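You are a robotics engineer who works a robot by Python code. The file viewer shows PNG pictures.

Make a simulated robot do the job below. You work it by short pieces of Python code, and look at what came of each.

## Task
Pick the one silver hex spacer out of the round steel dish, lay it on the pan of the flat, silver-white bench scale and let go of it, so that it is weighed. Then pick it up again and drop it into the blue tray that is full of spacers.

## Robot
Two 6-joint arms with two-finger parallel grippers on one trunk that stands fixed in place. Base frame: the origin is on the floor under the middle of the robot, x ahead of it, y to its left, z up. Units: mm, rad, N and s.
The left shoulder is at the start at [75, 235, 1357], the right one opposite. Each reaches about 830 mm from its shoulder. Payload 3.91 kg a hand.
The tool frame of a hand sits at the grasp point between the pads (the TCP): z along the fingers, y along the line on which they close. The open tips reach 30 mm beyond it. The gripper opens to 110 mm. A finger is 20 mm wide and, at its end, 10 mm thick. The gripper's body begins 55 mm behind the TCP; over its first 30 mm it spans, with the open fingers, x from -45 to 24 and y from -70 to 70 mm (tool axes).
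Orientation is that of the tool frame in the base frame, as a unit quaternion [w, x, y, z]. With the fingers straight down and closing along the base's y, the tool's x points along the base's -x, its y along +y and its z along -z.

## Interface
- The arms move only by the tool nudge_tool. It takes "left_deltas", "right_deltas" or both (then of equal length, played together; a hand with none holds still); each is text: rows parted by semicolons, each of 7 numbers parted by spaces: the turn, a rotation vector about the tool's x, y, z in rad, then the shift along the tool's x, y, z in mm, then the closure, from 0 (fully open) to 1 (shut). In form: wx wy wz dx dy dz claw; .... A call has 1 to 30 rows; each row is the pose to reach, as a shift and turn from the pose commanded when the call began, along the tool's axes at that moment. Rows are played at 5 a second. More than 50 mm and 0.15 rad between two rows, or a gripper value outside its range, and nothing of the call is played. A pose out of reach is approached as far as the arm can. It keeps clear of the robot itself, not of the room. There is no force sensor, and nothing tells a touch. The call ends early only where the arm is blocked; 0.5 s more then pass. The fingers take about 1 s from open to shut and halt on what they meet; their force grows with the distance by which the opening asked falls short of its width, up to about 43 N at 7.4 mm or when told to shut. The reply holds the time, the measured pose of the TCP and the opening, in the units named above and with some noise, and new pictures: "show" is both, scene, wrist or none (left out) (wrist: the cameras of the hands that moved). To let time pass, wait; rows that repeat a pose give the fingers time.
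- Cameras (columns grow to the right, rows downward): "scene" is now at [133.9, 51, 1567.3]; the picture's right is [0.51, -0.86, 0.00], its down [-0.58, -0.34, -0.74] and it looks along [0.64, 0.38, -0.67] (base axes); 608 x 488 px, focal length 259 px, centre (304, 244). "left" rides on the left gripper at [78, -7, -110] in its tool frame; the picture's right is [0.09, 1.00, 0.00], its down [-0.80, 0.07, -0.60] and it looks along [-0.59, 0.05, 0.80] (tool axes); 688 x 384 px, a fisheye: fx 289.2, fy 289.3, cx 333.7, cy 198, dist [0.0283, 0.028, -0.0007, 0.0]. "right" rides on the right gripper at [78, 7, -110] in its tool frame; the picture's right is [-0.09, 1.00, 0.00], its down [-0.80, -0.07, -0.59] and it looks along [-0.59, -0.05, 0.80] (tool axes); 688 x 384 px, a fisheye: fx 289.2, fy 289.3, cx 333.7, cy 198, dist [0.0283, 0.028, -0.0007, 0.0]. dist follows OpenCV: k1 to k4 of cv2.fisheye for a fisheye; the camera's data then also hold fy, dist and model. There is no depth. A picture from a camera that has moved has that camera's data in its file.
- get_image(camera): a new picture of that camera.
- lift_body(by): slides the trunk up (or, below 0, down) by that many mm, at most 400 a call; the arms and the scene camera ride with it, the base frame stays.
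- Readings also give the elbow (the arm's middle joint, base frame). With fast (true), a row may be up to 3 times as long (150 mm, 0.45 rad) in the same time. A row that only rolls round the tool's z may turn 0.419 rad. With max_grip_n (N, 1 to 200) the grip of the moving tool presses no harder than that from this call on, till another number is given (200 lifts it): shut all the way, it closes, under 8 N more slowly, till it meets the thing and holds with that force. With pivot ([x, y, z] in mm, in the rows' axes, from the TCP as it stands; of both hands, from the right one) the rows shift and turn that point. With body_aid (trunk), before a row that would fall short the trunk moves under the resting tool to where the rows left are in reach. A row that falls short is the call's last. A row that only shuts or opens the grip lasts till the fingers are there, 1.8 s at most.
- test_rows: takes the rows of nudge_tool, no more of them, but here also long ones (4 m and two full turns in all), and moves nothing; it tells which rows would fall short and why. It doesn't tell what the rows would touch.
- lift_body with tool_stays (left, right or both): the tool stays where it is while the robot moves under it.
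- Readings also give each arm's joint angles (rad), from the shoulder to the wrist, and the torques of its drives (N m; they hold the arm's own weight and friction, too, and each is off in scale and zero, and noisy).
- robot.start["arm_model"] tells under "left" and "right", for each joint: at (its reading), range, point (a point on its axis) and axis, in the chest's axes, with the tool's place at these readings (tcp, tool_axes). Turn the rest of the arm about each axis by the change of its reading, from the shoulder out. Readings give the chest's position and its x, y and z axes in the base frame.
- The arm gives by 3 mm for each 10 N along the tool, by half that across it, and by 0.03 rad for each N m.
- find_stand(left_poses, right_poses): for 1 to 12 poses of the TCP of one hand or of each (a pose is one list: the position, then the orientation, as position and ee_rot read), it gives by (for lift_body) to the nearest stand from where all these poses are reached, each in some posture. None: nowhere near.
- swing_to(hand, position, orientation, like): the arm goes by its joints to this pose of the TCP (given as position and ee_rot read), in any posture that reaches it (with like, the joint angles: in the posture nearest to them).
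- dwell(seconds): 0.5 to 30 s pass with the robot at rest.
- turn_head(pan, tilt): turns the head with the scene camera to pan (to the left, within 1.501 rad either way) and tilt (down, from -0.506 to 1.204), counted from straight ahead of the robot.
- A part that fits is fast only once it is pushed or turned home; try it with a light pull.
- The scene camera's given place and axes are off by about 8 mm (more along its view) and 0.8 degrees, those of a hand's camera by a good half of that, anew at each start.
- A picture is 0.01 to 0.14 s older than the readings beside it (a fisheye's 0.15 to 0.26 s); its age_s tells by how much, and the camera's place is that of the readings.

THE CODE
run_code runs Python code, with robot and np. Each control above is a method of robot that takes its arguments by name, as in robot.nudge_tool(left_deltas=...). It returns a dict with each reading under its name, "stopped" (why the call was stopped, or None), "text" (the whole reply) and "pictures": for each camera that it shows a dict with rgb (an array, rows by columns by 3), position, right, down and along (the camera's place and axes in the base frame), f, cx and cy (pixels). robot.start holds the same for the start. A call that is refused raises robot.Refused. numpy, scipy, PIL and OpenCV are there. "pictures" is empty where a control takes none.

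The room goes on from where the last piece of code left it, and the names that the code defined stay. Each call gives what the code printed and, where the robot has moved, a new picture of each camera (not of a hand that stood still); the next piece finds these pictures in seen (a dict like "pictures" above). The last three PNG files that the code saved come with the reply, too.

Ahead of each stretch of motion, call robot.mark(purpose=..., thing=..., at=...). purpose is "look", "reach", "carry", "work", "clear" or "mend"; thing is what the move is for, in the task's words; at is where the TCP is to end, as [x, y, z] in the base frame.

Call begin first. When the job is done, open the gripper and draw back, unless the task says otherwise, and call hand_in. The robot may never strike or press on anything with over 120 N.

Request:
begin()

```text
The code runs in /workdir/runs/start0.
time_s: 0.0
left_position: [276.8, 400.5, 1060.3]
left_ee_rot: [-0.001, 0.001, 1.0, -0.001]
left_finger_gap: 109.9
left_joint angles: [-0.309, 1.306, 0.0, 2.388, 1.178, -1.543, 0.705]
left_joint torques: [2.79, 12.25, 0.11, 2.18, -0.14, -0.07, -0.08]
left_elbow: [42.6, 572.3, 1269.4]
right_position: [611.2, 56.2, 1129.6]
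right_ee_rot: [-0.001, 0.0, 1.0, 0.0]
right_finger_gap: 109.7
right_joint angles: [1.126, -0.321, 0.0, 0.958, -0.019, -2.019, 0.501]
right_joint torques: [18.11, 1.06, 2.69, 5.11, 0.14, -0.06, 0.05]
right_elbow: [368.4, -75.7, 1212.7]
trunk travel left (down, up): [-852.0, 88.0]
chest position: [3.9, 3.1, 1355.6]
chest axes: [[1.0, 0.0004, -0.0034], [-0.0004, 1.0, -0.0026], [0.0034, 0.0026, 1.0]]
head pan, tilt: [0.538, 0.733]
at 0 s; pictures: scene, right, left
```

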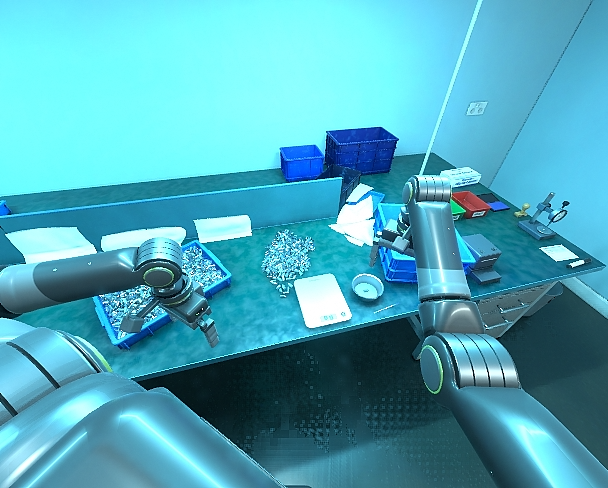

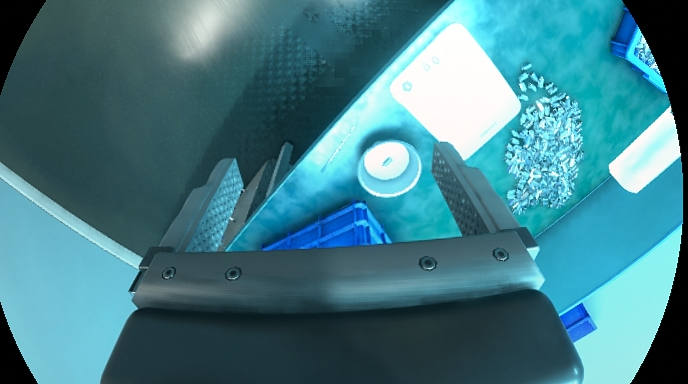

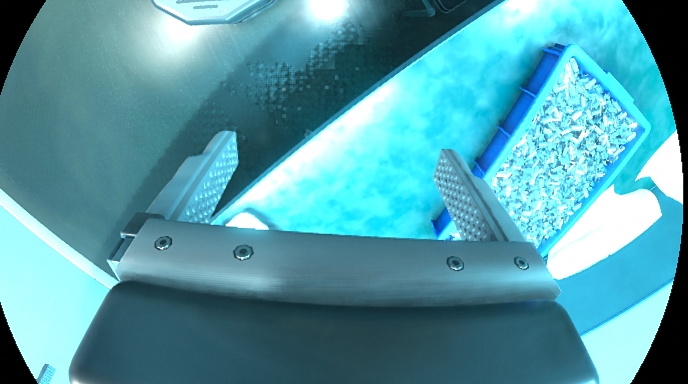

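```python
from PIL import Image
import cv2
S=robot.start
print(S.keys())
for k,p in S['pictures'].items():
    print(k,{a:b for a,b in p.items() if a!='rgb'})
print(S['arm_model'])
def crop(p,box,s,name):
    im=Image.fromarray(p['rgb'] if isinstance(p,dict) else p).crop(box)
    im=im.resize((im.width*s,im.height*s),Image.BICUBIC); im.save(name)
crop(S['pictures']['scene'],(240,190,480,350),5,'a.png')
crop(S['pictures']['right'],(330,10,600,230),4,'b.png')
crop(S['pictures']['scene'],(60,200,280,380),5,'c.png')
```

```text
dict_keys(['stopped', 'text', 'time_s', 'left_position', 'left_ee_rot', 'left_finger_gap', 'left_joint angles', 'left_joint torques', 'left_elbow', 'right_position', 'right_ee_rot', 'right_finger_gap', 'right_joint angles', 'right_joint torques', 'right_elbow', 'trunk travel left (down, up)', 'chest position', 'chest axes', 'head pan, tilt', 'pictures', 'arm_model'])
scene {'position': array([ 133.9,   51. , 1567.3]), 'right': array([ 5.126e-01, -8.586e-01,  5.000e-04]), 'down': array([-0.577 , -0.3449, -0.7404]), 'along': array([ 0.6359,  0.3792, -0.6722]), 'f': 258.7, 'cx': 304.0, 'cy': 244.0, 'age_s': 0.024}
right {'position': array([ 532.4,   63.4, 1240.5]), 'right': array([8.650e-02, 9.963e-01, 5.000e-04]), 'down': array([ 0.8014, -0.0699,  0.5941]), 'along': array([ 0.5919, -0.051 , -0.8044]), 'f': 289.2, 'cx': 333.7, 'cy': 198.0, 'fy': 289.3, 'dist': array([ 0.0283,  0.028 , -0.0007,  0.    ]), 'model': 'fisheye', 'age_s': 0.174}
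left {'position': array([ 200.6,  394. , 1169.5]), 'right': array([-0.088 ,  0.9961,  0.    ]), 'down': array([0.8009, 0.0708, 0.5947]), 'along': array([ 0.5923,  0.0524, -0.804 ]), 'f': 289.2, 'cx': 333.7, 'cy': 198.0, 'fy': 289.3, 'dist': array([ 0.0283,  0.028 , -0.0007,  0.    ]), 'model': 'fisheye', 'age_s': 0.177}
{'left': {'at': [-0.30962, 1.30481, 0.0, 2.38831, 1.1788, -1.54305, 0.70529], 'range': [[-1.15192, 2.96706], [-0.40143, 2.56563], [0.0, 0.0], [0.03491, 2.51327], [-2.86234, 2.86234], [-2.00713, 2.00713], [-3.00197, 3.00197]], 'point': [[75.3, 161.4, 0.9], [70.0, 231.2, 1.8], [54.3, 332.0, -23.2], [36.8, 568.6, -87.3], [119.3, 522.7, -97.2], [269.4, 395.0, -102.4], [269.7, 395.2, -157.4]], 'axis': [[0.0009, -0.9683, -0.25], [0.9534, 0.0762, -0.2918], [0.0, 0.0, 0.0], [-0.2619, -0.2706, -0.9264], [-0.7613, 0.6479, 0.026], [-0.6482, -0.7614, -0.0068], [-0.0057, -0.0041, 1.0]], 'slides': [False, False, False, False, False, False, False], 'tcp': [270.5, 395.7, -292.4], 'tool_axes': [[-1.0, 0.0, -0.0057], [0.0, 1.0, 0.0041], [0.0057, 0.0041, -1.0]]}, 'right': {'at': [1.12521, -0.32079, 0.0, 0.95819, -0.01885, -2.01952, 0.50091], 'range': [[-1.15192, 2.96706], [-0.40143, 2.56563], [0.0, 0.0], [0.03491, 2.51327], [-2.86234, 2.86234], [-2.00713, 2.00713], [-3.00197, 3.00197]], 'point': [[75.3, -168.6, 0.0], [90.9, -236.2, 9.4], [170.8, -190.5, -41.1], [365.8, -79.5, -141.5], [446.5, -34.9, -118.6], [601.8, 50.0, -31.8], [602.1, 50.3, -86.8]], 'axis': [[-0.0008, -0.9696, 0.2448], [-0.428, -0.2209, -0.8763], [0.0, 0.0, 0.0], [0.4875, -0.8729, -0.0181], [0.7878, 0.4309, 0.4402], [0.4804, -0.8771, -0.0012], [0.0056, 0.0045, -1.0]], 'slides': [False, False, False, False, False, False, False], 'tcp': [602.9, 50.9, -221.8], 'tool_axes': [[-1.0, -0.0002, -0.0056], [-0.0002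, 1.0, 0.0045], [0.0056, 0.0045, -1.0]]}}
at 0 s; pictures: a.png, b.png, c.png
```

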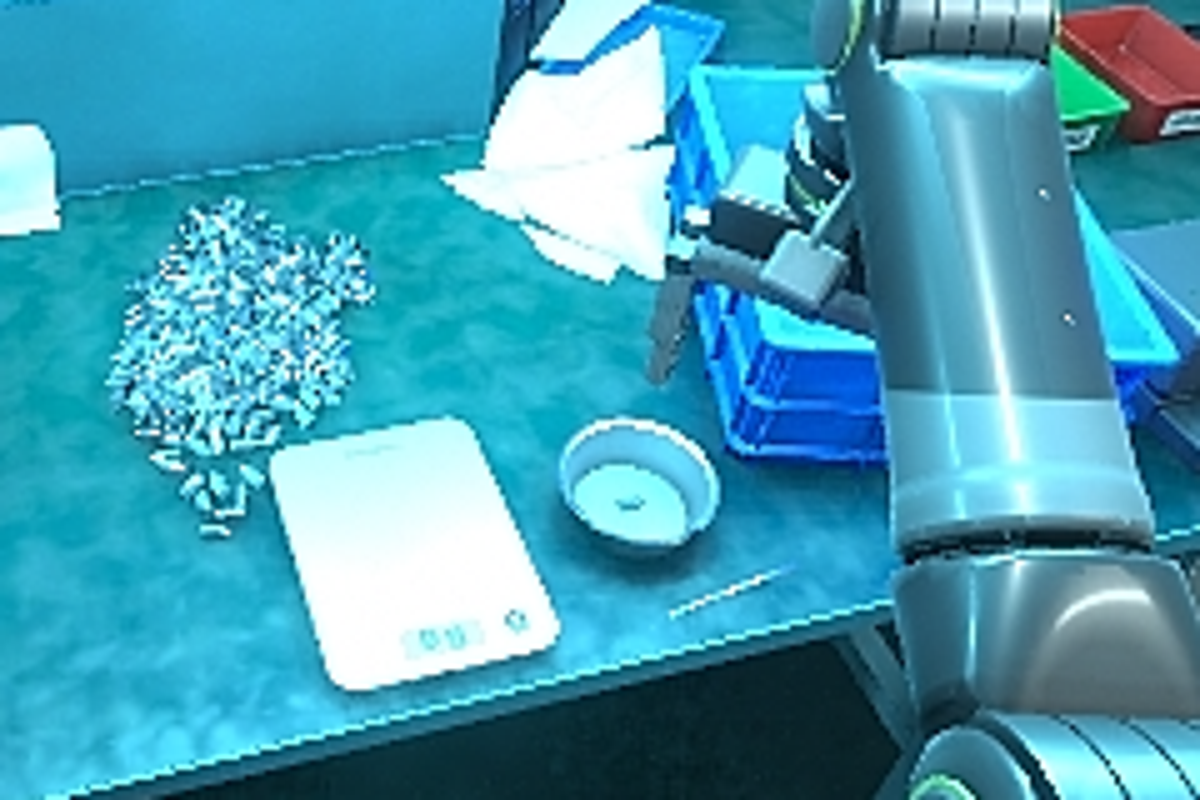

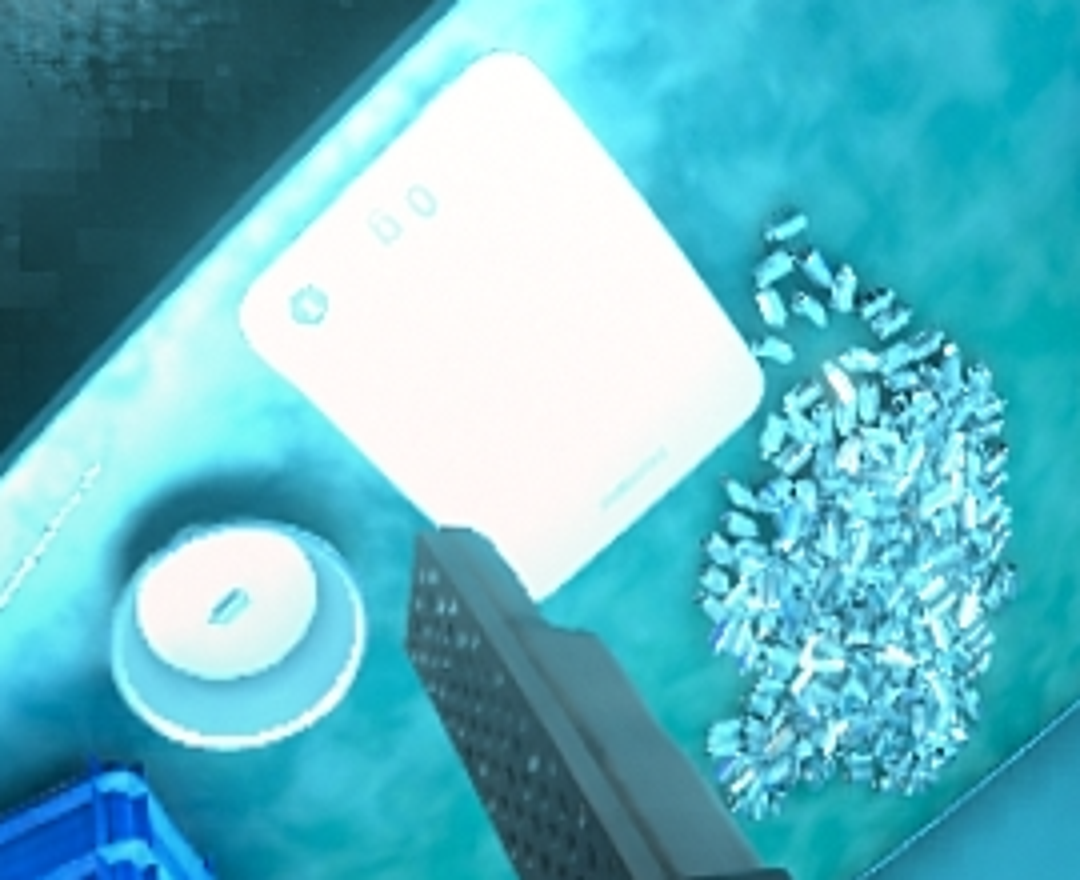

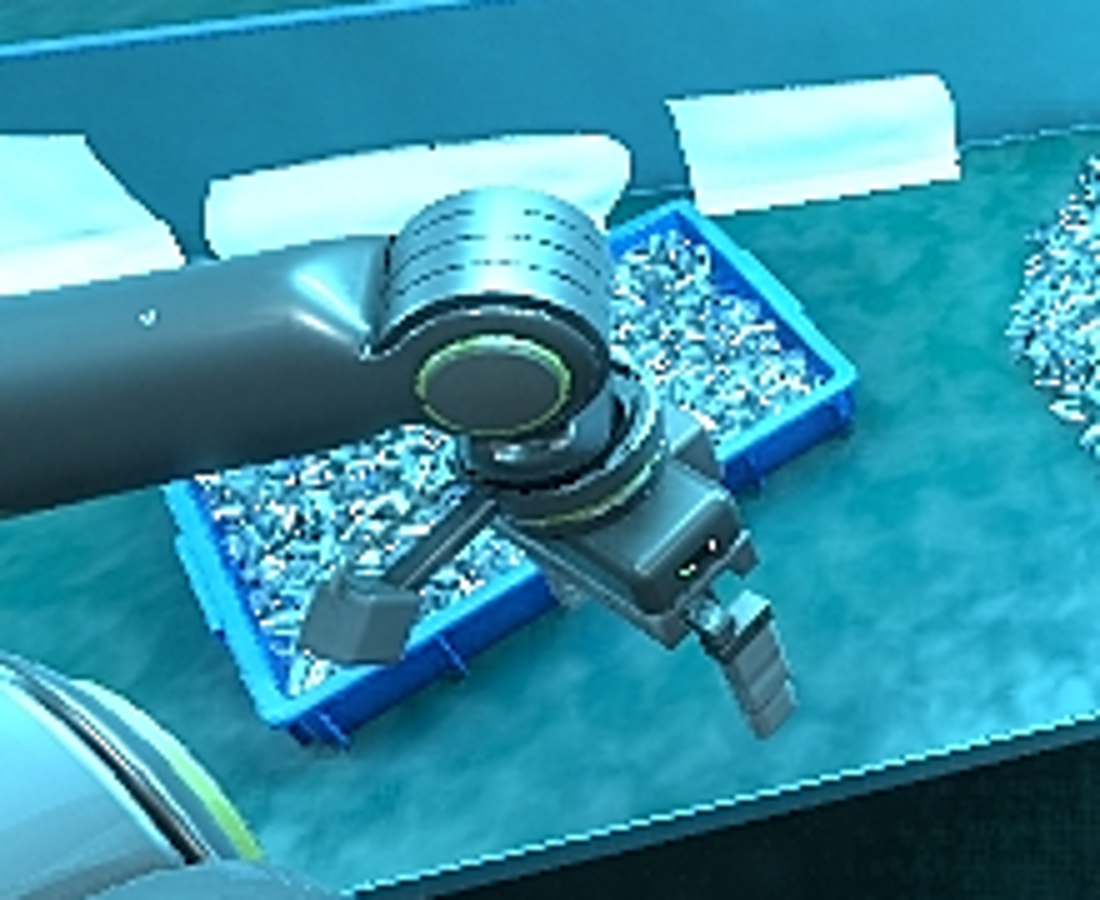

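```python
def ray(p,u,v):
    if p.get('model')=='fisheye':
        K=np.array([[p['f'],0,p['cx']],[0,p['fy'],p['cy']],[0,0,1]])
        x=(u-p['cx'])/p['f']; y=(v-p['cy'])/p['fy']
        td=np.hypot(x,y); th=td; k=p['dist']
        for i in range(20):
            th=td/(1+k[0]*th**2+k[1]*th**4+k[2]*th**6+k[3]*th**8)
        d=np.array([x/td*np.sin(th),y/td*np.sin(th),np.cos(th)])
    else:
        d=np.array([(u-p['cx'])/p['f'],(v-p['cy'])/p['f'],1.]); d/=np.linalg.norm(d)
    w=d[0]*p['right']+d[1]*p['down']+d[2]*p['along']
    return np.array(p['position'],float),w/np.linalg.norm(w)
def proj(p,X):
    d=np.array(X,float)-p['position']; c=np.array([d@p['right'],d@p['down'],d@p['along']])
    if p.get('model')=='fisheye':
        r=np.hypot(c[0],c[1]); th=np.arctan2(r,c[2]); k=p['dist']
        td=th*(1+k[0]*th**2+k[1]*th**4+k[2]*th**6+k[3]*th**8)
        return np.array([p['cx']+p['f']*td*c[0]/r,p['cy']+p['fy']*td*c[1]/r])
    return np.array([p['cx']+p['f']*c[0]/c[2],p['cy']+p['f']*c[1]/c[2]])
def tri(*rays):
    A=np.zeros((3,3));b=np.zeros(3)
    for o,d in rays:
        M=np.eye(3)-np.outer(d,d);A+=M;b+=M@o
    X=np.linalg.solve(A,b)
    return X.round(1),[round(float(np.linalg.norm(np.cross(X-o,d))),1) for o,d in rays]
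def atz(p,u,v,z):
    o,d=ray(p,u,v); return (o+d*(z-o[2])/d[2]).round(1)
P=S['pictures'];sc=P['scene'];rc=P['right'];lc=P['left']
A=lambda x,y:(240+x/5-.5,190+y/5-.5)
B=lambda x,y:(330+x/4-.5,10+y/4-.5)
C=lambda x,y:(60+x/5-.5,200+y/5-.5)
for n,a,b in [('spacer',(630,503),(229,606)),('button',(516,621),(309,304)),('zero',(429,638),(422,202)),('g',(456,636),(386,227)),('logo',(371,451),(636,479)),('rim',(639,483),(238,635)),('lone',(214,530),(786,225)),('tw end',(670,614),(99,465))]:
    print(n,tri(ray(sc,*A(*a)),ray(rc,*B(*b))))
crop(lc,(400,20,688,290),4,'a.png')
print('tray near-left',tri(ray(sc,*C(277,722)),ray(lc,572,45)))
print('tray far-left',tri(ray(sc,*C(165,485)),ray(lc,650,127)))
```

```text
spacer (array([857.7, 166.3, 675.4]), [10.7, 10.7])
button (array([674.8, 195.9, 716.7]), [9.1, 9.1])
zero (array([627.1, 246.8, 717.8]), [7.7, 7.7])
g (array([638.5, 229.8, 718.9]), [7.9, 7.9])
logo (array([779.2, 385.4, 695.2]), [3.2, 3.2])
rim (array([865. , 166.4, 695.6]), [8.9, 8.9])
lone (array([633.4, 449. , 704.5]), [4.9, 4.9])
tw end (array([751.9,  96.7, 705.6]), [11.4, 11.4])
tray near-left (array([166.9, 802.4, 733.8]), [6.1, 6.1])
tray far-left (array([233. , 948.8, 837.6]), [10.6, 10.6])
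at 0 s; pictures: a.png
```

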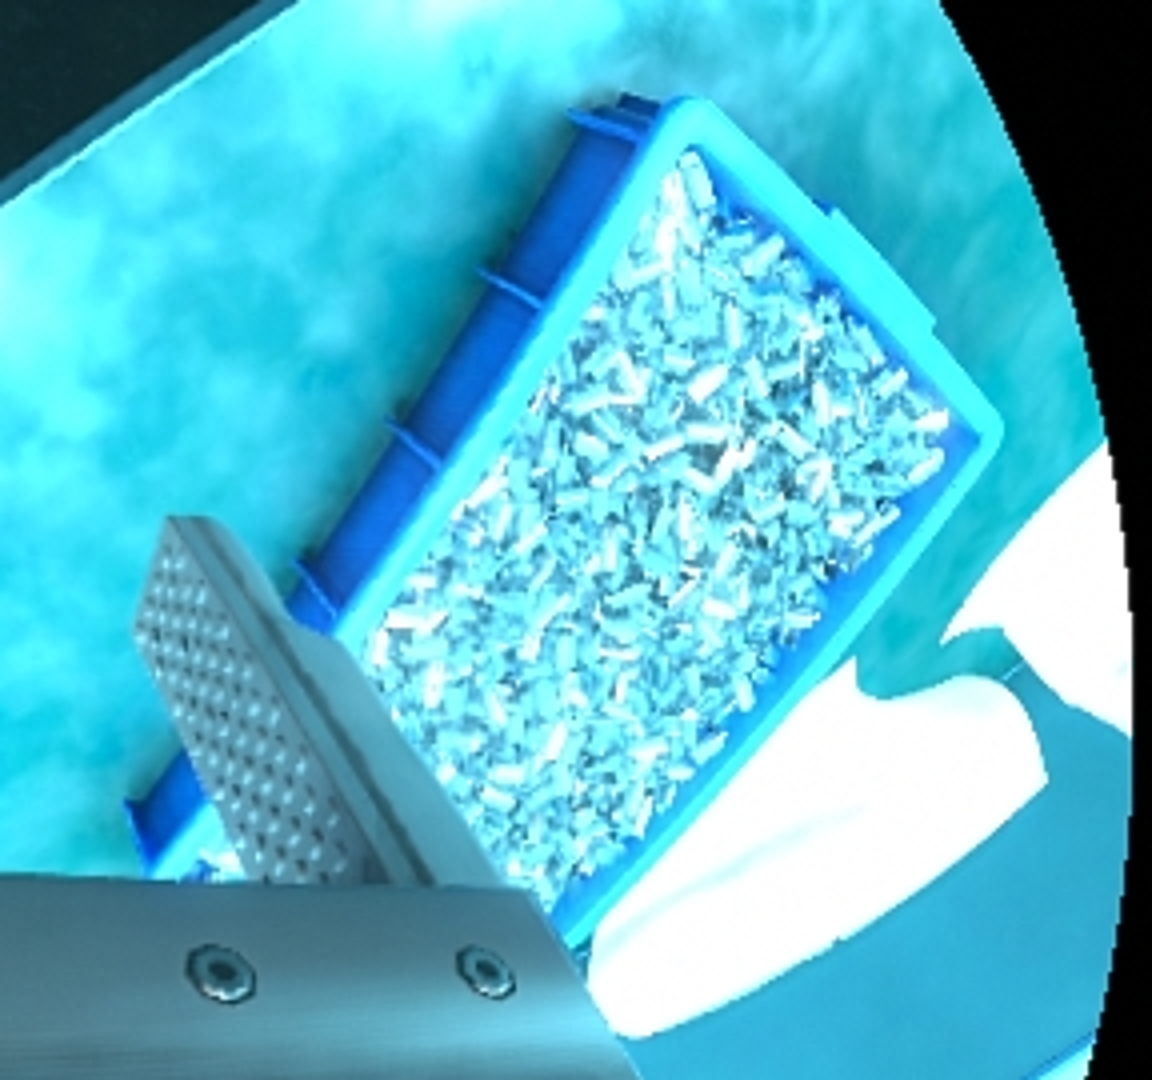

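```python
def avg(cam,n=6):
    ps=[robot.get_image(camera=cam)['pictures'][cam] for i in range(n)]
    p=dict(ps[0]); p['rgb']=np.mean([q['rgb'].astype(float) for q in ps],0).round().astype(np.uint8)
    for k in ['position','right','down','along']: p[k]=np.mean([q[k] for q in ps],0)
    return p
sc=avg('scene');rc=avg('right');lc=avg('left')
for p in (sc,rc,lc): print(p['position'],p['along'])
crop(sc,(0,130,608,400),3,'a.png')
crop(rc,(200,0,688,340),3,'b.png')
crop(lc,(180,0,688,340),3,'c.png')
```

```text
[ 133.9   51.  1567.3] [ 0.6359  0.3792 -0.6722]
[ 532.4   63.4 1240.5] [ 0.5919 -0.051  -0.8044]
[ 200.6  394.  1169.5] [ 0.5923  0.0524 -0.804 ]
at 0 s; pictures: a.png, b.png, c.png
```

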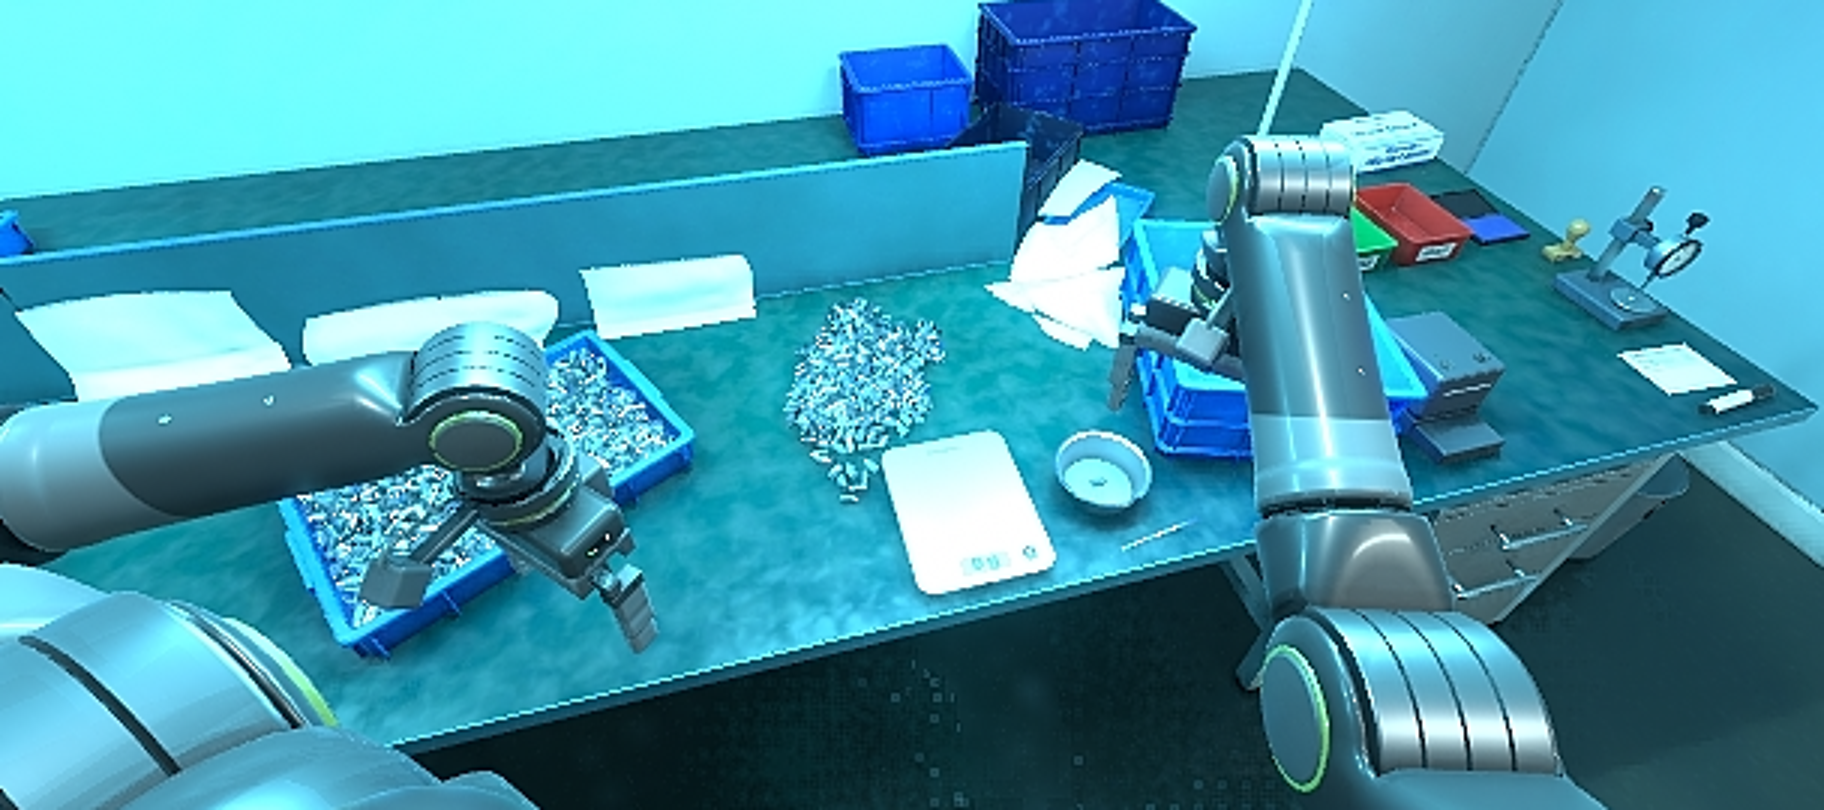

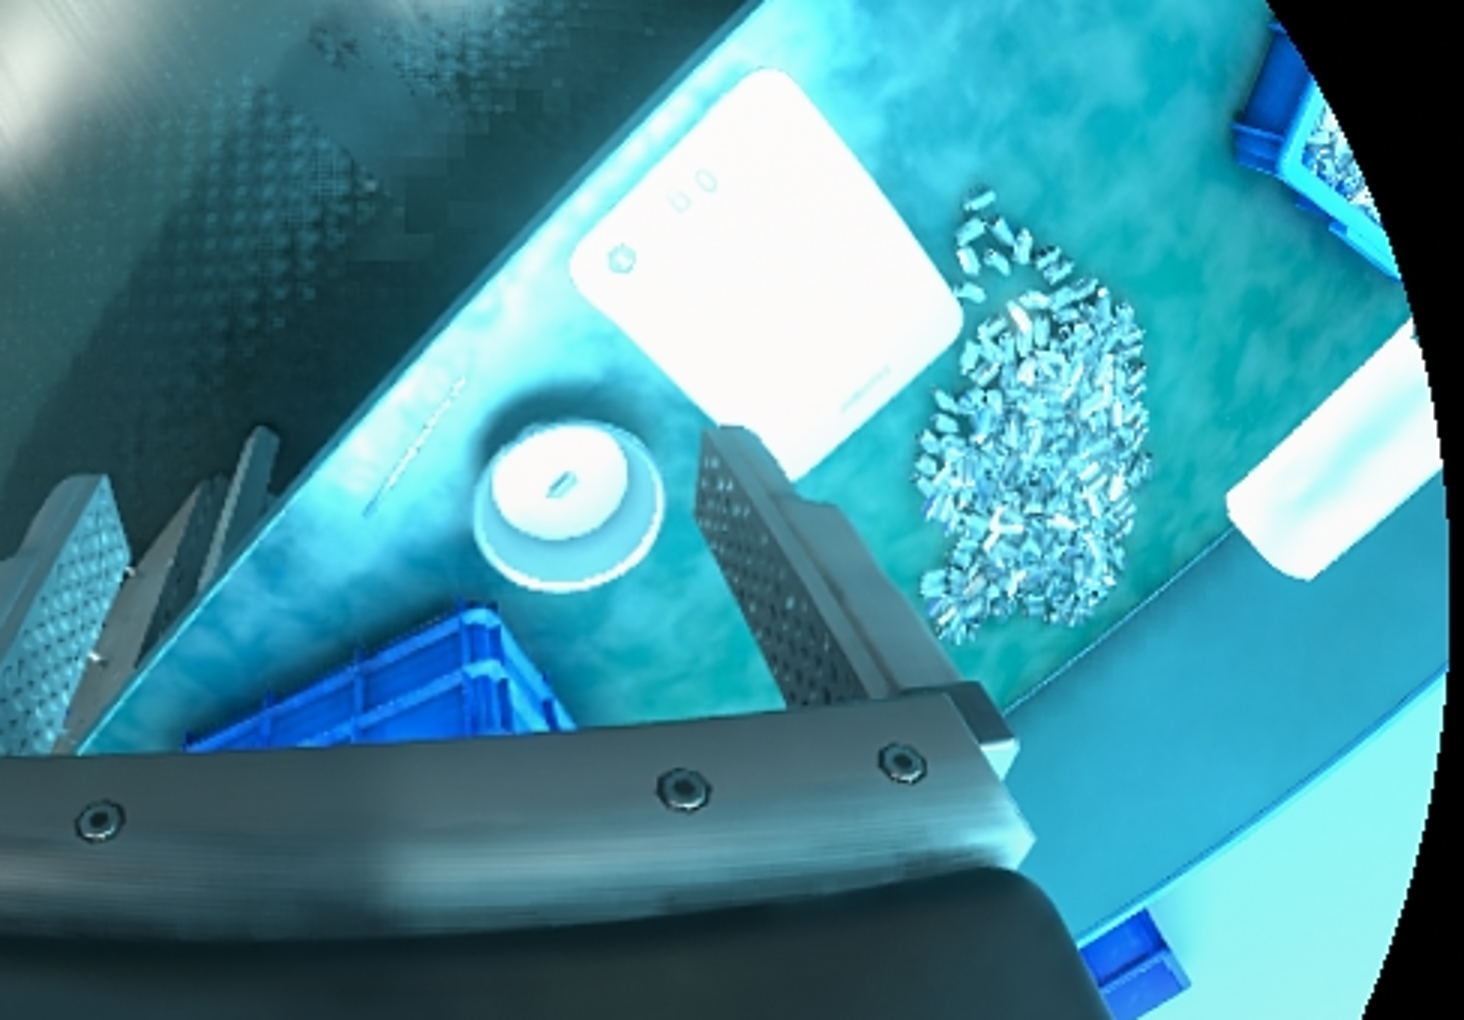

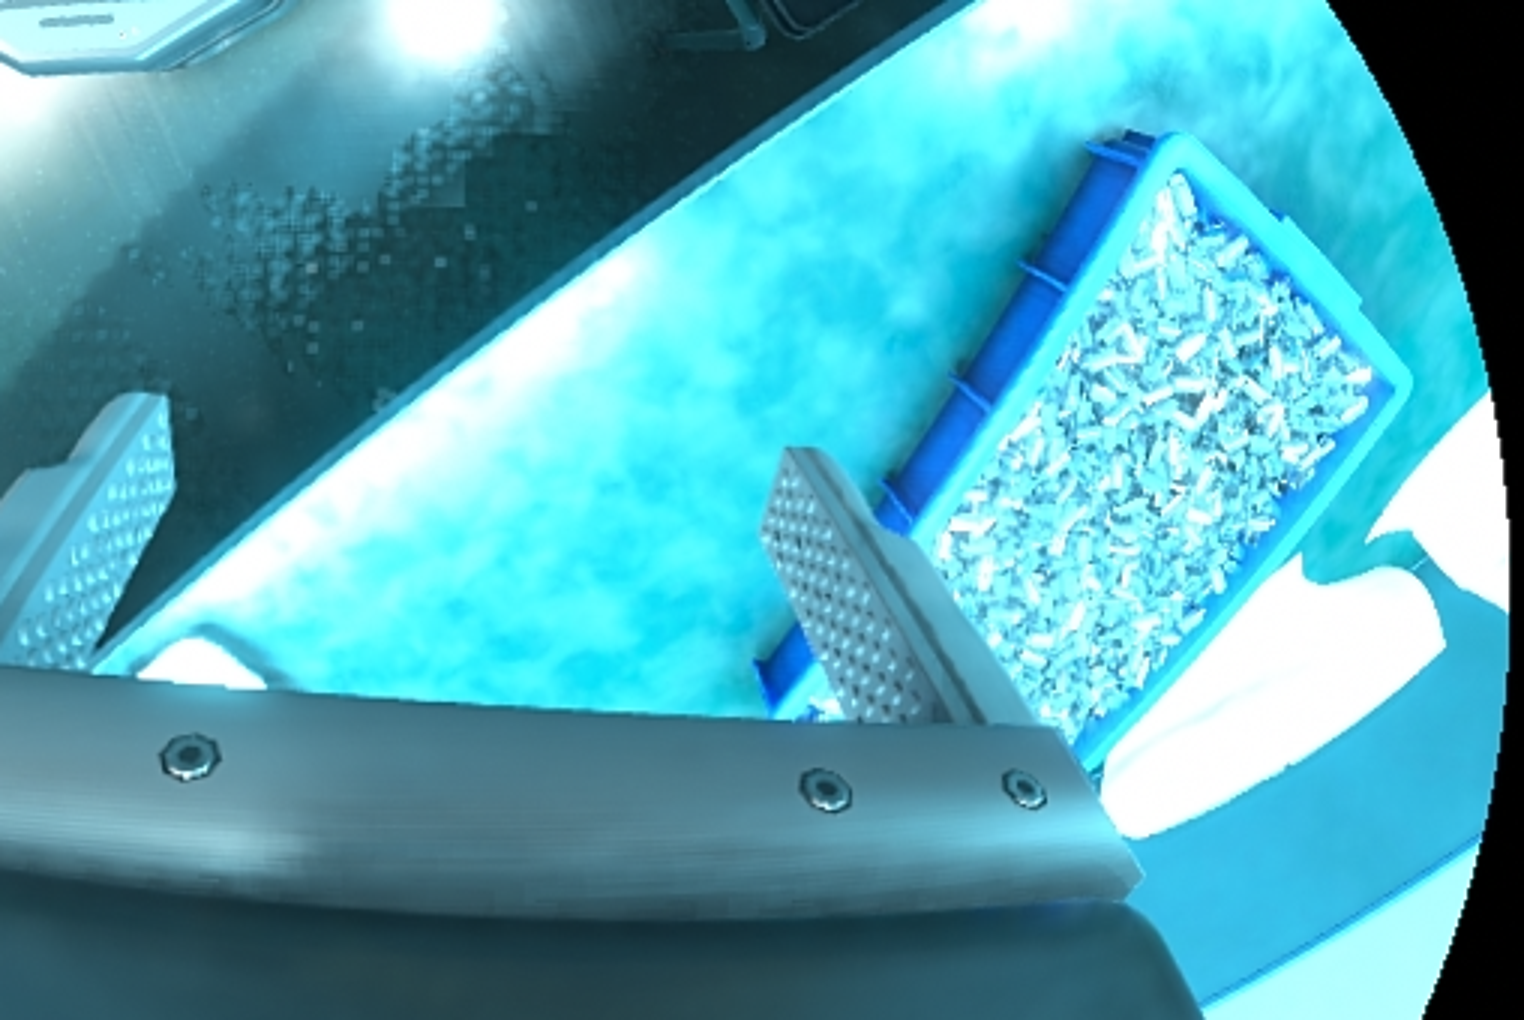

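```python
from scipy.optimize import least_squares
from scipy.spatial.transform import Rotation as R
a3=lambda x,y:(x/3-.5,130+y/3-.5)
b3=lambda x,y:(200+x/3-.5,y/3-.5)
c3=lambda x,y:(180+x/3-.5,y/3-.5)
def pert(p,e):
    q=dict(p); Rm=R.from_rotvec(e[3:6]).as_matrix()
    q['position']=p['position']+e[:3]
    for k in ['right','down','along']: q[k]=Rm@p[k]
    return q
cams=[sc,rc,lc]
pts={ # name: obs, height above table or None
 'spacer':([(0,A(630,503)),(1,B(229,606))],(6,3)),
 'button':([(0,A(516,621)),(1,B(309,304))],'s'),
 'zero':([(0,A(429,638)),(1,B(422,202))],'s'),
 'g':([(0,A(456,636)),(1,B(386,227))],'s'),
 'logo':([(0,A(371,451)),(1,B(636,479))],'s'),
 'sc_nl':([(0,a3(926,590)),(1,b3(770,68)),(2,c3(200,637))],'s'),
 'sc_nr':([(0,A(556,640)),(1,B(240,322))],'s'),
 'sc_fl':([(0,A(273,458)),(1,B(764,388))],'s'),
 'rim':([(0,A(639,483)),(1,B(238,635))],None),
 'lone':([(0,A(214,530)),(1,B(786,225))],(4,2)),
 'tw':([(0,A(670,614)),(1,B(99,465))],(2,2)),
 'tw2':([(0,A(795,568)),(1,b3(365,515))],(2,2)),
 'paper':([(0,a3(756,314)),(1,b3(1226,497))],None),
 'tray_nr':([(0,a3(694,435)),(1,b3(1278,172))],'t'),
 'tray_nl':([(0,C(277,728)),(2,c3(1170,133))],'t'),
 'tray_fl':([(0,C(163,483)),(2,c3(1412,380))],None),
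 'rib1':([(0,C(347,745)),(2,c3(1087,146))],(2,4)),
 'rib2':([(0,C(465,676)),(2,c3(1020,264))],(2,4)),
}
edge=[(0,a3(400,745)),(0,a3(700,671)),(0,a3(1000,599)),(0,a3(1250,540)),(0,a3(1600,457)),
      (1,b3(762,2)),(1,b3(500,268)),(1,b3(300,485)),(1,b3(80,752)),
      (2,c3(975,2)),(2,c3(700,186)),(2,c3(400,412)),(2,c3(100,660))]
names=list(pts)
def res(x):
    cs=[pert(cams[i],x[6*i:6*i+6]) for i in range(3)]
    zt,hs,ht,th,c=x[18:23]; r=[]
    for i,(sp,sr) in enumerate([(6,.010),(3.5,.006),(3.5,.006)]):
        r+=list(x[6*i:6*i+3]/sp)+list(x[6*i+3:6*i+6]/sr)
    for j,n in enumerate(names):
        X=x[23+3*j:26+3*j]; obs,h=pts[n]
        for ci,uv in obs: r+=list((proj(cs[ci],X)-uv)/0.7)
        if h=='s': r.append((X[2]-zt-hs)/.5)
        elif h=='t': r.append((X[2]-zt-ht)/1)
        elif h: r.append((X[2]-zt-h[0])/h[1])
    for ci,uv in edge:
        o,d=ray(cs[ci],*uv); X=o+d*(zt-o[2])/d[2]
        r.append((X[0]*np.cos(th)+X[1]*np.sin(th)-c)/4)
    r.append((hs-18)/8)
    return np.array(r)
x0=np.r_[np.zeros(18),710,18,60,.8,560,np.concatenate([atz(sc,*pts[n][0][0][1],720) for n in names])]
o=least_squares(res,x0,loss='soft_l1',x_scale='jac')
x=o.x;np.set_printoptions(suppress=True,precision=3,linewidth=150)
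print(o.cost,x[:18].reshape(3,6),x[18:23])
sd=np.sqrt(np.diag(np.linalg.inv(o.jac.T@o.jac)));print(sd[18:23])
for j,n in enumerate(names): print(n,x[23+3*j:26+3*j].round(1),sd[23+3*j:26+3*j].round(1))
print(res(x).round(1))
```

```text
9.25542426250665 [[ 0.632 -3.426  3.055 -0.014 -0.007 -0.01 ]
 [-1.144  0.901 -1.013  0.003  0.004 -0.001]
 [ 0.902  0.14   0.047 -0.002 -0.004  0.003]] [748.732  14.733  52.676   0.786 547.511]
[8.271 4.762 6.994 0.005 4.401]
spacer [806.4 144.7 754.9] [7.9 4.1 8.8]
button [657.4 177.6 763.5] [5.3 3.7 6.6]
zero [614.  225.5 763.5] [4.9 3.7 6.6]
g [624.7 210.1 763.5] [4.9 3.7 6.6]
logo [743.2 343.6 763.5] [6.2 4.6 6.6]
sc_nl [550.6 260.2 763.5] [4.4 3.6 6.6]
sc_nr [663.5 148.  763.4] [5.4 3.7 6.6]
sc_fl [696.1 407.1 763.5] [5.8 5.  6.6]
rim [803.  143.2 787.7] [12.7  4.7 17.9]
lone [619.3 411.8 752.7] [5.2 5.5 8.3]
tw [730.6  85.5 750.7] [6.6 4.  8.5]
tw2 [820.3  16.  750.6] [8.1 4.7 8.5]
paper [844.2 742.7 754.9] [10.1 13.1 11.7]
tray_nr [570.8 616.9 801.4] [5.1 8.3 8.6]
tray_nl [173.7 725.4 801.5] [4.5 9.3 8.6]
tray_fl [238.2 901.4 865.1] [ 5.2 25.2 15.8]
rib1 [192.2 718.5 751.2] [4.5 9.2 9.2]
rib2 [263.4 699.4 750.6] [4.2 8.8 9.2]
[ 0.1 -0.6  0.5 -1.4 -0.7 -1.  -0.3  0.3 -0.3  0.5  0.6 -0.1  0.3  0.   0.  -0.3 -0.7  0.6  0.1  0.5  0.1  0.2  0.1 -0.1  0.3  0.   0.1  0.  -0.
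 -0.1 -0.  -0.  -0.  -0.3  0.  -0.1  0.1  0.  -0.2 -0.2 -0.2 -0.1  0.  -0.4  0.4  0.1  0.2 -0.2  0.  -0.   0.5 -1.6 -0.  -0.4 -0.1 -0.2 -0.1 -0.1
 -0.   0.  -0.3 -0.2 -0.2 -0.   0.2  0.2  0.1  0.  -0.  -0.1 -0.2 -0.1 -0.1 -0.   0.5 -0.6  0.1 -0.3 -0.1  0.  -0.  -0.  -0.   0.2  0.2  0.2  0.
 -0.  -0.4  0.5 -0.1  0.4  0.   0.7 -3.3  0.2 -0.8  0.1  1.   0.2  0.3  0.1 -0.1 -0.4 -0.1 -0.2 -0.  -0.   0.5  0.6  0.3  0.   0.1 -0.1 -0.6 -0.
 -0.1 -0.3 -0.  -0.4 -0.4]
at 0 s; pictures: none, as the robot has not moved
```

```python
cs0=[pert(cams[i],x[6*i:6*i+6]) for i in range(3)]
e1=atz(cs0[1],*B(210,622),757);e2=atz(cs0[1],*B(247,592),757);print(e1,e2,np.degrees(np.arctan2(*(e2-e1)[[1,0]])),np.linalg.norm(e2-e1))
for z,ps in [(785,[(113,650),(365,620),(225,748),(250,520)]),(752,[(136,605),(316,595),(225,678),(235,530)])]:
    print([atz(cs0[1],*B(*q),z) for q in ps])
print('tray',[atz(cs0[0],*C(*q),801) for q in [(277,728),(857,378),(682,200),(163,483)]])
AM=S['arm_model'];ch0=np.array(S['chest position']);chR=np.array(S['chest axes']).T
def fk(side,q,dz=0):
    m=AM[side];T=np.eye(4);pts_=[]
    for i in range(7):
        p=np.array(m['point'][i]);pts_.append(T[:3,:3]@p+T[:3,3])
        if i==2: continue
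        a=np.array(m['axis'][i]);Rm=R.from_rotvec(a/np.linalg.norm(a)*(q[i]-m['at'][i])).as_matrix()
        Ti=np.eye(4);Ti[:3,:3]=Rm;Ti[:3,3]=p-Rm@p;T=T@Ti
    pos=T[:3,:3]@np.array(m['tcp'])+T[:3,3];Rt=T[:3,:3]@np.array(m['tool_axes']).T
    c=ch0+[0,0,dz]
    return chR@pos+c,R.from_matrix(chR@Rt),np.array(pts_)@chR.T+c
def ik(side,pos,rot,q0,dz=0):
    idx=[0,1,3,4,5,6];rg=np.array(AM[side]['range'])[idx]
    def f(v):
        q=np.zeros(7);q[idx]=v;p,r,_=fk(side,q,dz)
        return np.r_[p-pos,300*(r*rot.inv()).as_rotvec()]
    o=least_squares(f,np.clip(np.array(q0)[idx],rg[:,0]+1e-3,rg[:,1]-1e-3),bounds=(rg[:,0],rg[:,1]))
    q=np.zeros(7);q[idx]=o.x;return q,np.linalg.norm(o.fun)
def ori(az,t):
    az,t=np.radians([az,t]);h=np.array([np.cos(az),np.sin(az),0]);y=np.array([-np.sin(az),np.cos(az),0])
    z=h*np.sin(t)+np.array([0,0,-np.cos(t)]);return R.from_matrix(np.c_[np.cross(y,z),y,z])
def quat(r): q=r.as_quat();return [float(v) for v in (q[3],q[0],q[1],q[2])]
def rot(q): return R.from_quat([q[1],q[2],q[3],q[0]])
print(fk('left',S['left_joint angles'])[0],fk('right',S['right_joint angles'])[0])
sp=np.array([806,145,753.])
for az,t in [(-47,38),(-47,35),(-47,32),(-40,33),(-40,30),(-30,30),(-30,27)]:
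    r=ori(az,t);tcp=sp-r.apply([8,0,27])
    out=[]
    for dz in (-300,-350,-400):
        q,e=ik('left',tcp,r,[1.2,0.2,0,.6,0,-1.2,0],dz);out.append((round(e,1),round(q[3],2)))
    print(az,t,tcp.round(),out,q.round(2),fk('left',q,dz)[2][3].round(), robot.find_stand(left_poses=[[*map(float,tcp),*quat(r)]])['text'])
```

```text
[813.2 134.9 757. ] [798.  152.8 757. ] 130.3366508941605 23.48297255459797
[array([808.1,  85.9, 785. ]), array([800.9, 204. , 785. ]), array([868.6, 138.8, 785. ]), array([746.8, 148.5, 785. ])]
[array([803.8,  99.6, 752. ]), array([804.7, 188.1, 752. ]), array([849.3, 143.4, 752. ]), array([767.2, 147.5, 752. ])]
tray [array([174.8, 726.1, 801. ]), array([569. , 615.6, 801. ]), array([646.6, 890.9, 801. ]), array([241.1, 970. , 801. ])]
[ 273.629  398.576 1061.503] [ 606.176   53.901 1131.972]
-47 38 [799. 153. 779.] [(np.float64(0.0), np.float64(0.3)), (np.float64(0.0), np.float64(0.5)), (np.float64(0.0), np.float64(0.58))] [ 1.25  0.24  0.    0.58  0.7  -1.32 -0.75] [434. 253. 877.] by: None
-47 35 [800. 152. 780.] [(np.float64(2.1), np.float64(0.12)), (np.float64(0.0), np.float64(0.4)), (np.float64(0.0), np.float64(0.49))] [ 1.3   0.24  0.    0.49  0.67 -1.33 -0.76] [438. 245. 894.] by: None
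-47 32 [801. 151. 780.] [(np.float64(6.8), np.float64(0.12)), (np.float64(0.0), np.float64(0.19)), (np.float64(0.0), np.float64(0.36))] [ 1.37  0.23  0.    0.36  0.64 -1.31 -0.78] [443. 237. 918.] by: None
-40 33 [800. 150. 780.] [(np.float64(0.0), np.float64(0.32)), (np.float64(0.0), np.float64(0.5)), (np.float64(0.0), np.float64(0.57))] [ 1.28  0.21  0.    0.57  0.57 -1.35 -0.59] [436. 240. 884.] by: None
-40 30 [801. 149. 780.] [(np.float64(3.0), np.float64(0.12)), (np.float64(0.0), np.float64(0.36)), (np.float64(0.0), np.float64(0.45))] [ 1.34  0.21  0.    0.45  0.54 -1.34 -0.61] [441. 232. 906.] by: None
-30 30 [800. 148. 780.] [(np.float64(0.0), np.float64(0.4)), (np.float64(0.0), np.float64(0.54)), (np.float64(0.0), np.float64(0.6))] [ 1.28  0.18  0.    0.6   0.44 -1.37 -0.38] [436. 229. 883.] by: None
-30 27 [802. 148. 781.] [(np.float64(1.8), np.float64(0.12)), (np.float64(0.0), np.float64(0.38)), (np.float64(0.0), np.float64(0.46))] [ 1.35  0.18  0.    0.46  0.42 -1.35 -0.4 ] [441. 221. 907.] by: None
at 0 s; pictures: scene
```

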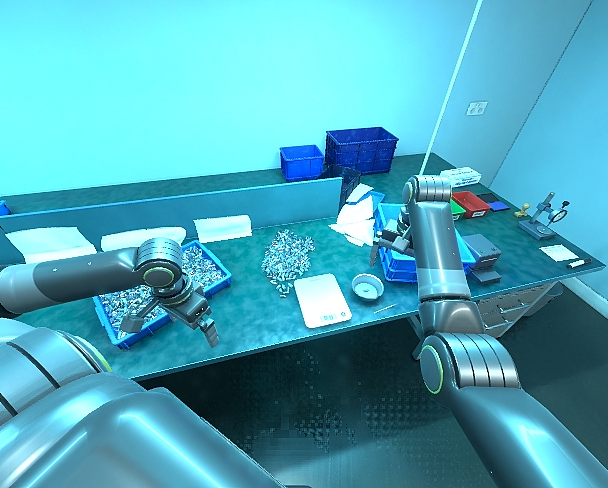

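```python
cur={s:(np.array(S[s+'_position']),rot(S[s+'_ee_rot'])) for s in ('left','right')}
def rows(side,poses,base=None):
    p0,r0=base or cur[side]
    return '; '.join(' '.join('%.4f'%v for v in [*(r0.inv()*r).as_rotvec(),*r0.inv().apply(np.array(p)-p0),c]) for p,r,c in poses)
for az,t,xx in [(-40,33,806),(-40,40,806),(-20,40,806),(0,45,806),(0,60,806),(-40,33,780),(-40,33,750),(-40,33,700)]:
    r=ori(az,t);tcp=np.array([xx,145,753])-r.apply([8,0,27])
    print(az,t,xx,robot.find_stand(left_poses=[[*map(float,tcp),*quat(r)]])['text'])
    print('   ',robot.test_rows(left_deltas=rows('left',[(tcp,r,.7)]))['text'])
```

```text
-40 33 806 by: None
    left hand would fall short: row 1 (row 1: the arm is stretched; short by 128.0 mm and 0.175 rad; the last pose is in reach with the trunk moved by -300.0 mm; with body_aid the robot looks for a place from which the rows are in reach)
-40 40 806 by: None
    left hand would fall short: row 1 (row 1: the arm is stretched; short by 120.0 mm and 0.192 rad; the last pose is in reach with the trunk moved by -250.0 mm; with body_aid the robot looks for a place from which the rows are in reach)
-20 40 806 by: -400.0
    left hand would fall short: row 1 (row 1: the arm is stretched; short by 104.0 mm and 0.122 rad; the last pose is in reach with the trunk moved by -200.0 mm; with body_aid the robot looks for a place from which the rows are in reach)
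0 45 806 by: -400.0
    left hand would fall short: row 1 (row 1: the arm is stretched; short by 96.0 mm and 0.105 rad; the last pose is in reach with the trunk moved by -350.0 mm; with body_aid the robot looks for a place from which the rows are in reach)
0 60 806 by: -500.0
    left hand would fall short: row 1 (row 1: the arm is stretched; short by 93.0 mm and 0.157 rad; the last pose is in reach with the trunk moved by -150.0 mm; with body_aid the robot looks for a place from which the rows are in reach)
-40 33 780 by: None
    left hand would fall short: row 1 (row 1: the arm is stretched; short by 104.0 mm and 0.157 rad; the last pose is in reach with the trunk moved by -200.0 mm; with body_aid the robot looks for a place from which the rows are in reach)
-40 33 750 by: -400.0
    left hand would fall short: row 1 (row 1: the arm is stretched; short by 77.0 mm and 0.105 rad; the last pose is in reach with the trunk moved by -150.0 mm; with body_aid the robot looks for a place from which the rows are in reach)
-40 33 700 by: -400.0
    left hand would fall short: row 1 (row 1: the arm is stretched; short by 33.0 mm and 0.052 rad; the last pose is in reach with the trunk moved by -150.0 mm; with body_aid the robot looks for a place from which the rows are in reach)
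at 0 s; pictures: scene
```

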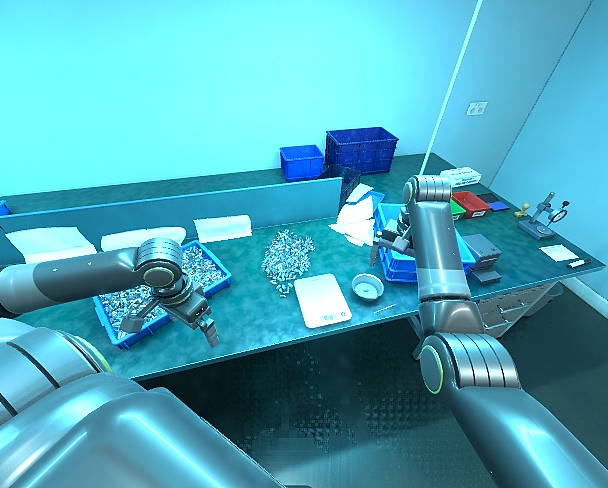

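```python
from scipy.interpolate import CubicSpline, PchipInterpolator
def ease(n,a=0.3):
    t=(np.arange(n*20)+.5)/(n*20);v=np.clip(np.minimum(t,1-t)/a,0,1);v=np.sin(v*np.pi/2)**1.5
    s=np.cumsum(v);return s[19::20]/s[-1]
def line(side,p1,r1,c0,c1,n,via=None,a=0.3,base=None):
    p0,r0=base or cur[side];p1=np.array(p1,float);rv=(r0.inv()*r1).as_rotvec()
    ctrl=[p0]+[np.array(v,float) for v in (via or [])]+[p1]   # Bezier
    u=np.linspace(0,1,400)[:,None];Q=[c*np.ones_like(u) for c in ctrl]
    while len(Q)>1: Q=[(1-u)*Q[i]+u*Q[i+1] for i in range(len(Q)-1)]
    Q=Q[0];L=np.r_[0,np.cumsum(np.linalg.norm(np.diff(Q,axis=0),axis=1)+1e-9)];L/=L[-1]
    return [(np.array([np.interp(s,L,Q[:,k]) for k in range(3)]),r0*R.from_rotvec(rv*s),c0+(c1-c0)*s) for s in ease(n,a)]
def steps(side,ps):
    q=[cur[side]+(0,)]+ps
    return max(np.linalg.norm(b[0]-a[0]) for a,b in zip(q,q[1:])),max((a[1].inv()*b[1]).magnitude() for a,b in zip(q,q[1:]))
cl=lambda g:1-g/110
rG=ori(-45,34)
L1=line('left',[725,225,925],rG,0,cl(36),16)
R1=line('right',[490,-210,1130],cur['right'][1],0,0,16)
print(steps('left',L1),steps('right',R1))
print(robot.test_rows(left_deltas=rows('left',L1),right_deltas=rows('right',R1))['text'])
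for side,ps in (('left',L1),('right',R1)):
    q=S[side+'_joint angles']
    for p,r,c in ps[::3]:
        q,e=ik(side,p,r,q);print(side,p.round(),q.round(2),round(e,1),fk(side,q)[2][3].round())
```

```text
(np.float64(42.58269155353072), 0.08296153492109723) (np.float64(24.9107807977622), 0.0)
right hand would fall short: row 2, 3, 4, 5, 6, 7, 8, 9, 10, 11, 12, 13, 14, 15, 16 (row 2: joint 5 at its end (1 is at the shoulder); short by 8.0 mm and 0.0 rad; no clear posture reaches the last pose from here; it does with the tool turned by [0.367, -0.367, 0.0] rad about the base axes; with body_aid the robot looks for a place from which the rows are in reach)
left [ 280.  399. 1059.] [-0.28  1.27  0.    2.37  1.18 -1.57  0.68] 0.0 [  43.  569. 1256.]
left [ 349.  372. 1039.] [-0.04  0.88  0.    2.24  0.97 -1.85  0.4 ] 0.0 [  87.  505. 1133.]
left [ 463.  328. 1004.] [ 0.19  0.53  0.    1.94  0.68 -1.83 -0.03] 0.0 [ 166.  409. 1064.]
left [577. 283. 970.] [ 0.4   0.35  0.    1.53  0.58 -1.57 -0.39] 0.0 [ 240.  346. 1063.]
left [686. 240. 937.] [ 0.67  0.26  0.    0.94  0.65 -1.22 -0.77] 0.0 [ 324.  303. 1107.]
left [725. 225. 925.] [ 0.85  0.24  0.    0.55  0.75 -1.03 -1.  ] 0.0 [ 368.  284. 1151.]
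right [ 610.   55. 1130.] [ 1.14 -0.31  0.    0.92 -0.01 -2.    0.51] 0.0 [ 373.  -77. 1218.]
right [ 592.   13. 1130.] [ 1.07 -0.28  0.    1.01 -0.03 -2.01  0.45] 29.5 [ 368.  -94. 1196.]
right [ 561.  -54. 1130.] [ 0.88 -0.23  0.    1.26 -0.09 -2.01  0.32] 73.9 [ 344. -123. 1145.]
right [ 530. -122. 1130.] [ 0.65 -0.19  0.    1.59 -0.17 -2.01  0.16] 105.8 [ 297. -150. 1089.]
right [ 501. -187. 1130.] [ 0.52  0.08  0.    1.76  0.2  -2.01  0.2 ] 125.5 [ 278. -250. 1064.]
right [ 490. -210. 1130.] [ 0.44  0.37  0.    1.91  0.66 -2.01  0.38] 124.8 [ 254. -352. 1072.]
at 0 s; pictures: scene
```

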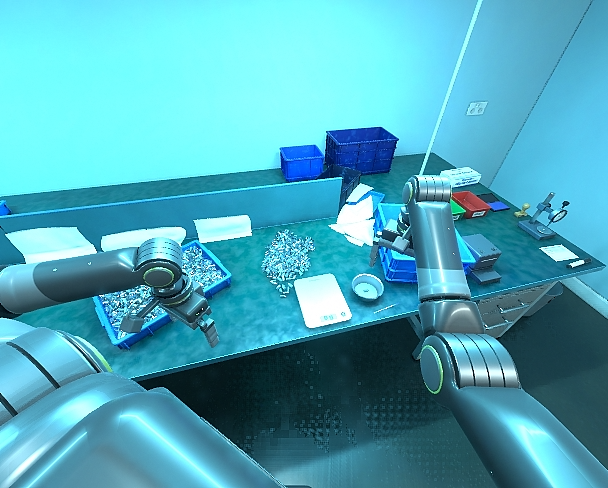

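```python
R1=line('right',[590,-200,1115],ori(0,24),0,0,16)
tr=robot.test_rows(left_deltas=rows('left',L1),right_deltas=rows('right',R1));print(tr['text'])
def show(r):
    print({k:v for k,v in r.items() if k not in('pictures','text','chest axes','head pan, tilt')})
log=[]
def go(L=None,Rr=None,**kw):
    a={}
    if L: a['left_deltas']=rows('left',L)
    if Rr: a['right_deltas']=rows('right',Rr)
    r=robot.nudge_tool(**a,**kw)
    if L: cur['left']=(np.array(L[-1][0]),L[-1][1])
    if Rr: cur['right']=(np.array(Rr[-1][0]),Rr[-1][1])
    log.append(r);rep(r);return r
def rep(r):
    print('t',r['time_s'],'stopped',r['stopped'],'L',r['left_position'],'err',(np.array(r['left_position'])-cur['left'][0]).round(1),(rot(r['left_ee_rot'])*cur['left'][1].inv()).as_rotvec().round(3),'gap',r['left_finger_gap'],'q',r['left_joint angles'],'tau',r['left_joint torques'],'elb',r['left_elbow'],'chest',r['chest position'],'R',r['right_position'])
if 'short' not in tr['text']:
    robot.mark(purpose='reach',thing='silver hex spacer in the round steel dish',at=[725,225,925])
    r=go(L1,R1)
```

```text
right hand would fall short: row 2, 3, 4, 5, 6, 7, 8, 9, 10, 11, 12, 13, 14, 15, 16 (row 2: joint 5 at its end (1 is at the shoulder); short by 4.0 mm and 0.0 rad; another posture of the arm reaches the last pose; with body_aid the robot looks for a place from which the rows are in reach)
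at 0 s; pictures: scene
```

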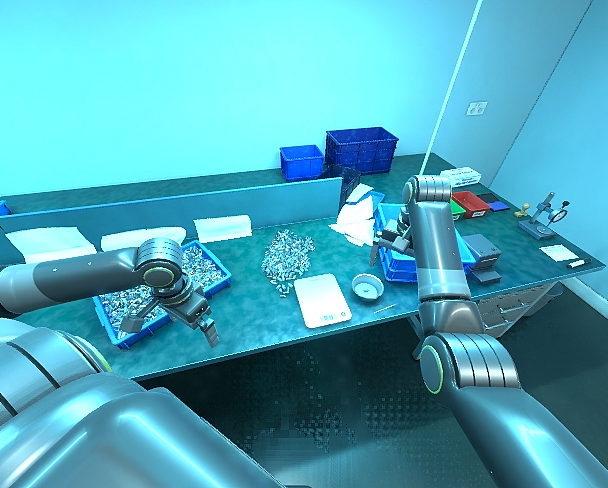

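```python
q0=np.array(S['right_joint angles']);q1=np.array([0.92,0.16,0,1.15,-0.02,-1.72,0.3])
pf,rf,_=fk('right',q0);R1=[]
for s in ease(16):
    p,r_,pt=fk('right',q0+(q1-q0)*s);R1.append((p-pf+cur['right'][0],r_*rf.inv()*cur['right'][1],0))
print(R1[-1][0],R1[-1][1].as_matrix().round(2),pt.round(),steps('right',R1))
tr=robot.test_rows(left_deltas=rows('left',L1),right_deltas=rows('right',R1));print(tr['text'])
```

```text
[ 716.251 -240.852 1102.481] [[-0.92  0.22  0.34]
 [ 0.17  0.97 -0.18]
 [-0.37 -0.11 -0.92]] [[  79. -165. 1356.]
 [  93. -234. 1362.]
 [ 176. -240. 1299.]
 [ 383. -251. 1165.]
 [ 473. -240. 1190.]
 [ 646. -209. 1280.]
 [ 665. -219. 1229.]] (np.float64(27.41652991855722), 0.03961115997181035)
every row is in reach
at 0 s; pictures: scene
```

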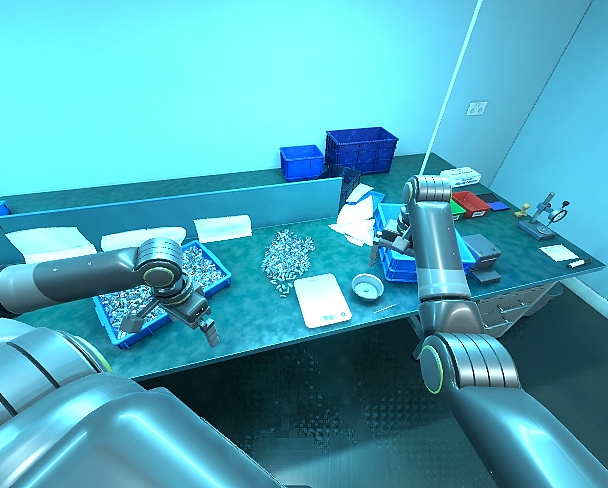

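```python
q1=np.array([0.68,0.16,0,1.45,-0.02,-1.8,0.3]);R1=[]
for s in ease(16):
    p,r_,pt=fk('right',q0+(q1-q0)*s);R1.append((p-pf+cur['right'][0],r_*rf.inv()*cur['right'][1],0))
print(R1[-1][0])
tr=robot.test_rows(left_deltas=rows('left',L1),right_deltas=rows('right',R1));print(tr['text'])
if 'short' not in tr['text']:
    robot.mark(purpose='reach',thing='silver hex spacer in the round steel dish',at=[725,225,925])
    r=go(L1,R1)
    l1=avg('left');print(l1['position'],l1['along'])
    crop(l1,(0,0,688,384),2,'a.png')
```

```text
[ 647.631 -259.173 1053.609]
every row is in reach
t 4.9 stopped None L [723.8, 225.2, 926.5] err [-1.2  0.2  1.5] [ 0.005  0.001 -0.001] gap 35.9 q [0.803, 0.244, 0.0, 0.653, 0.723, -1.068, -0.962] tau [18.85, 5.44, 0.05, 5.68, 0.36, 0.36, -0.14] elb [359.3, 291.9, 1138.5] chest [6.4, 0.1, 1356.3] R [646.2, -258.7, 1055.7]
[630.2 309.9 974. ] [ 0.702 -0.628 -0.337]
at 5 s; pictures: scene, right, left, a.png
```

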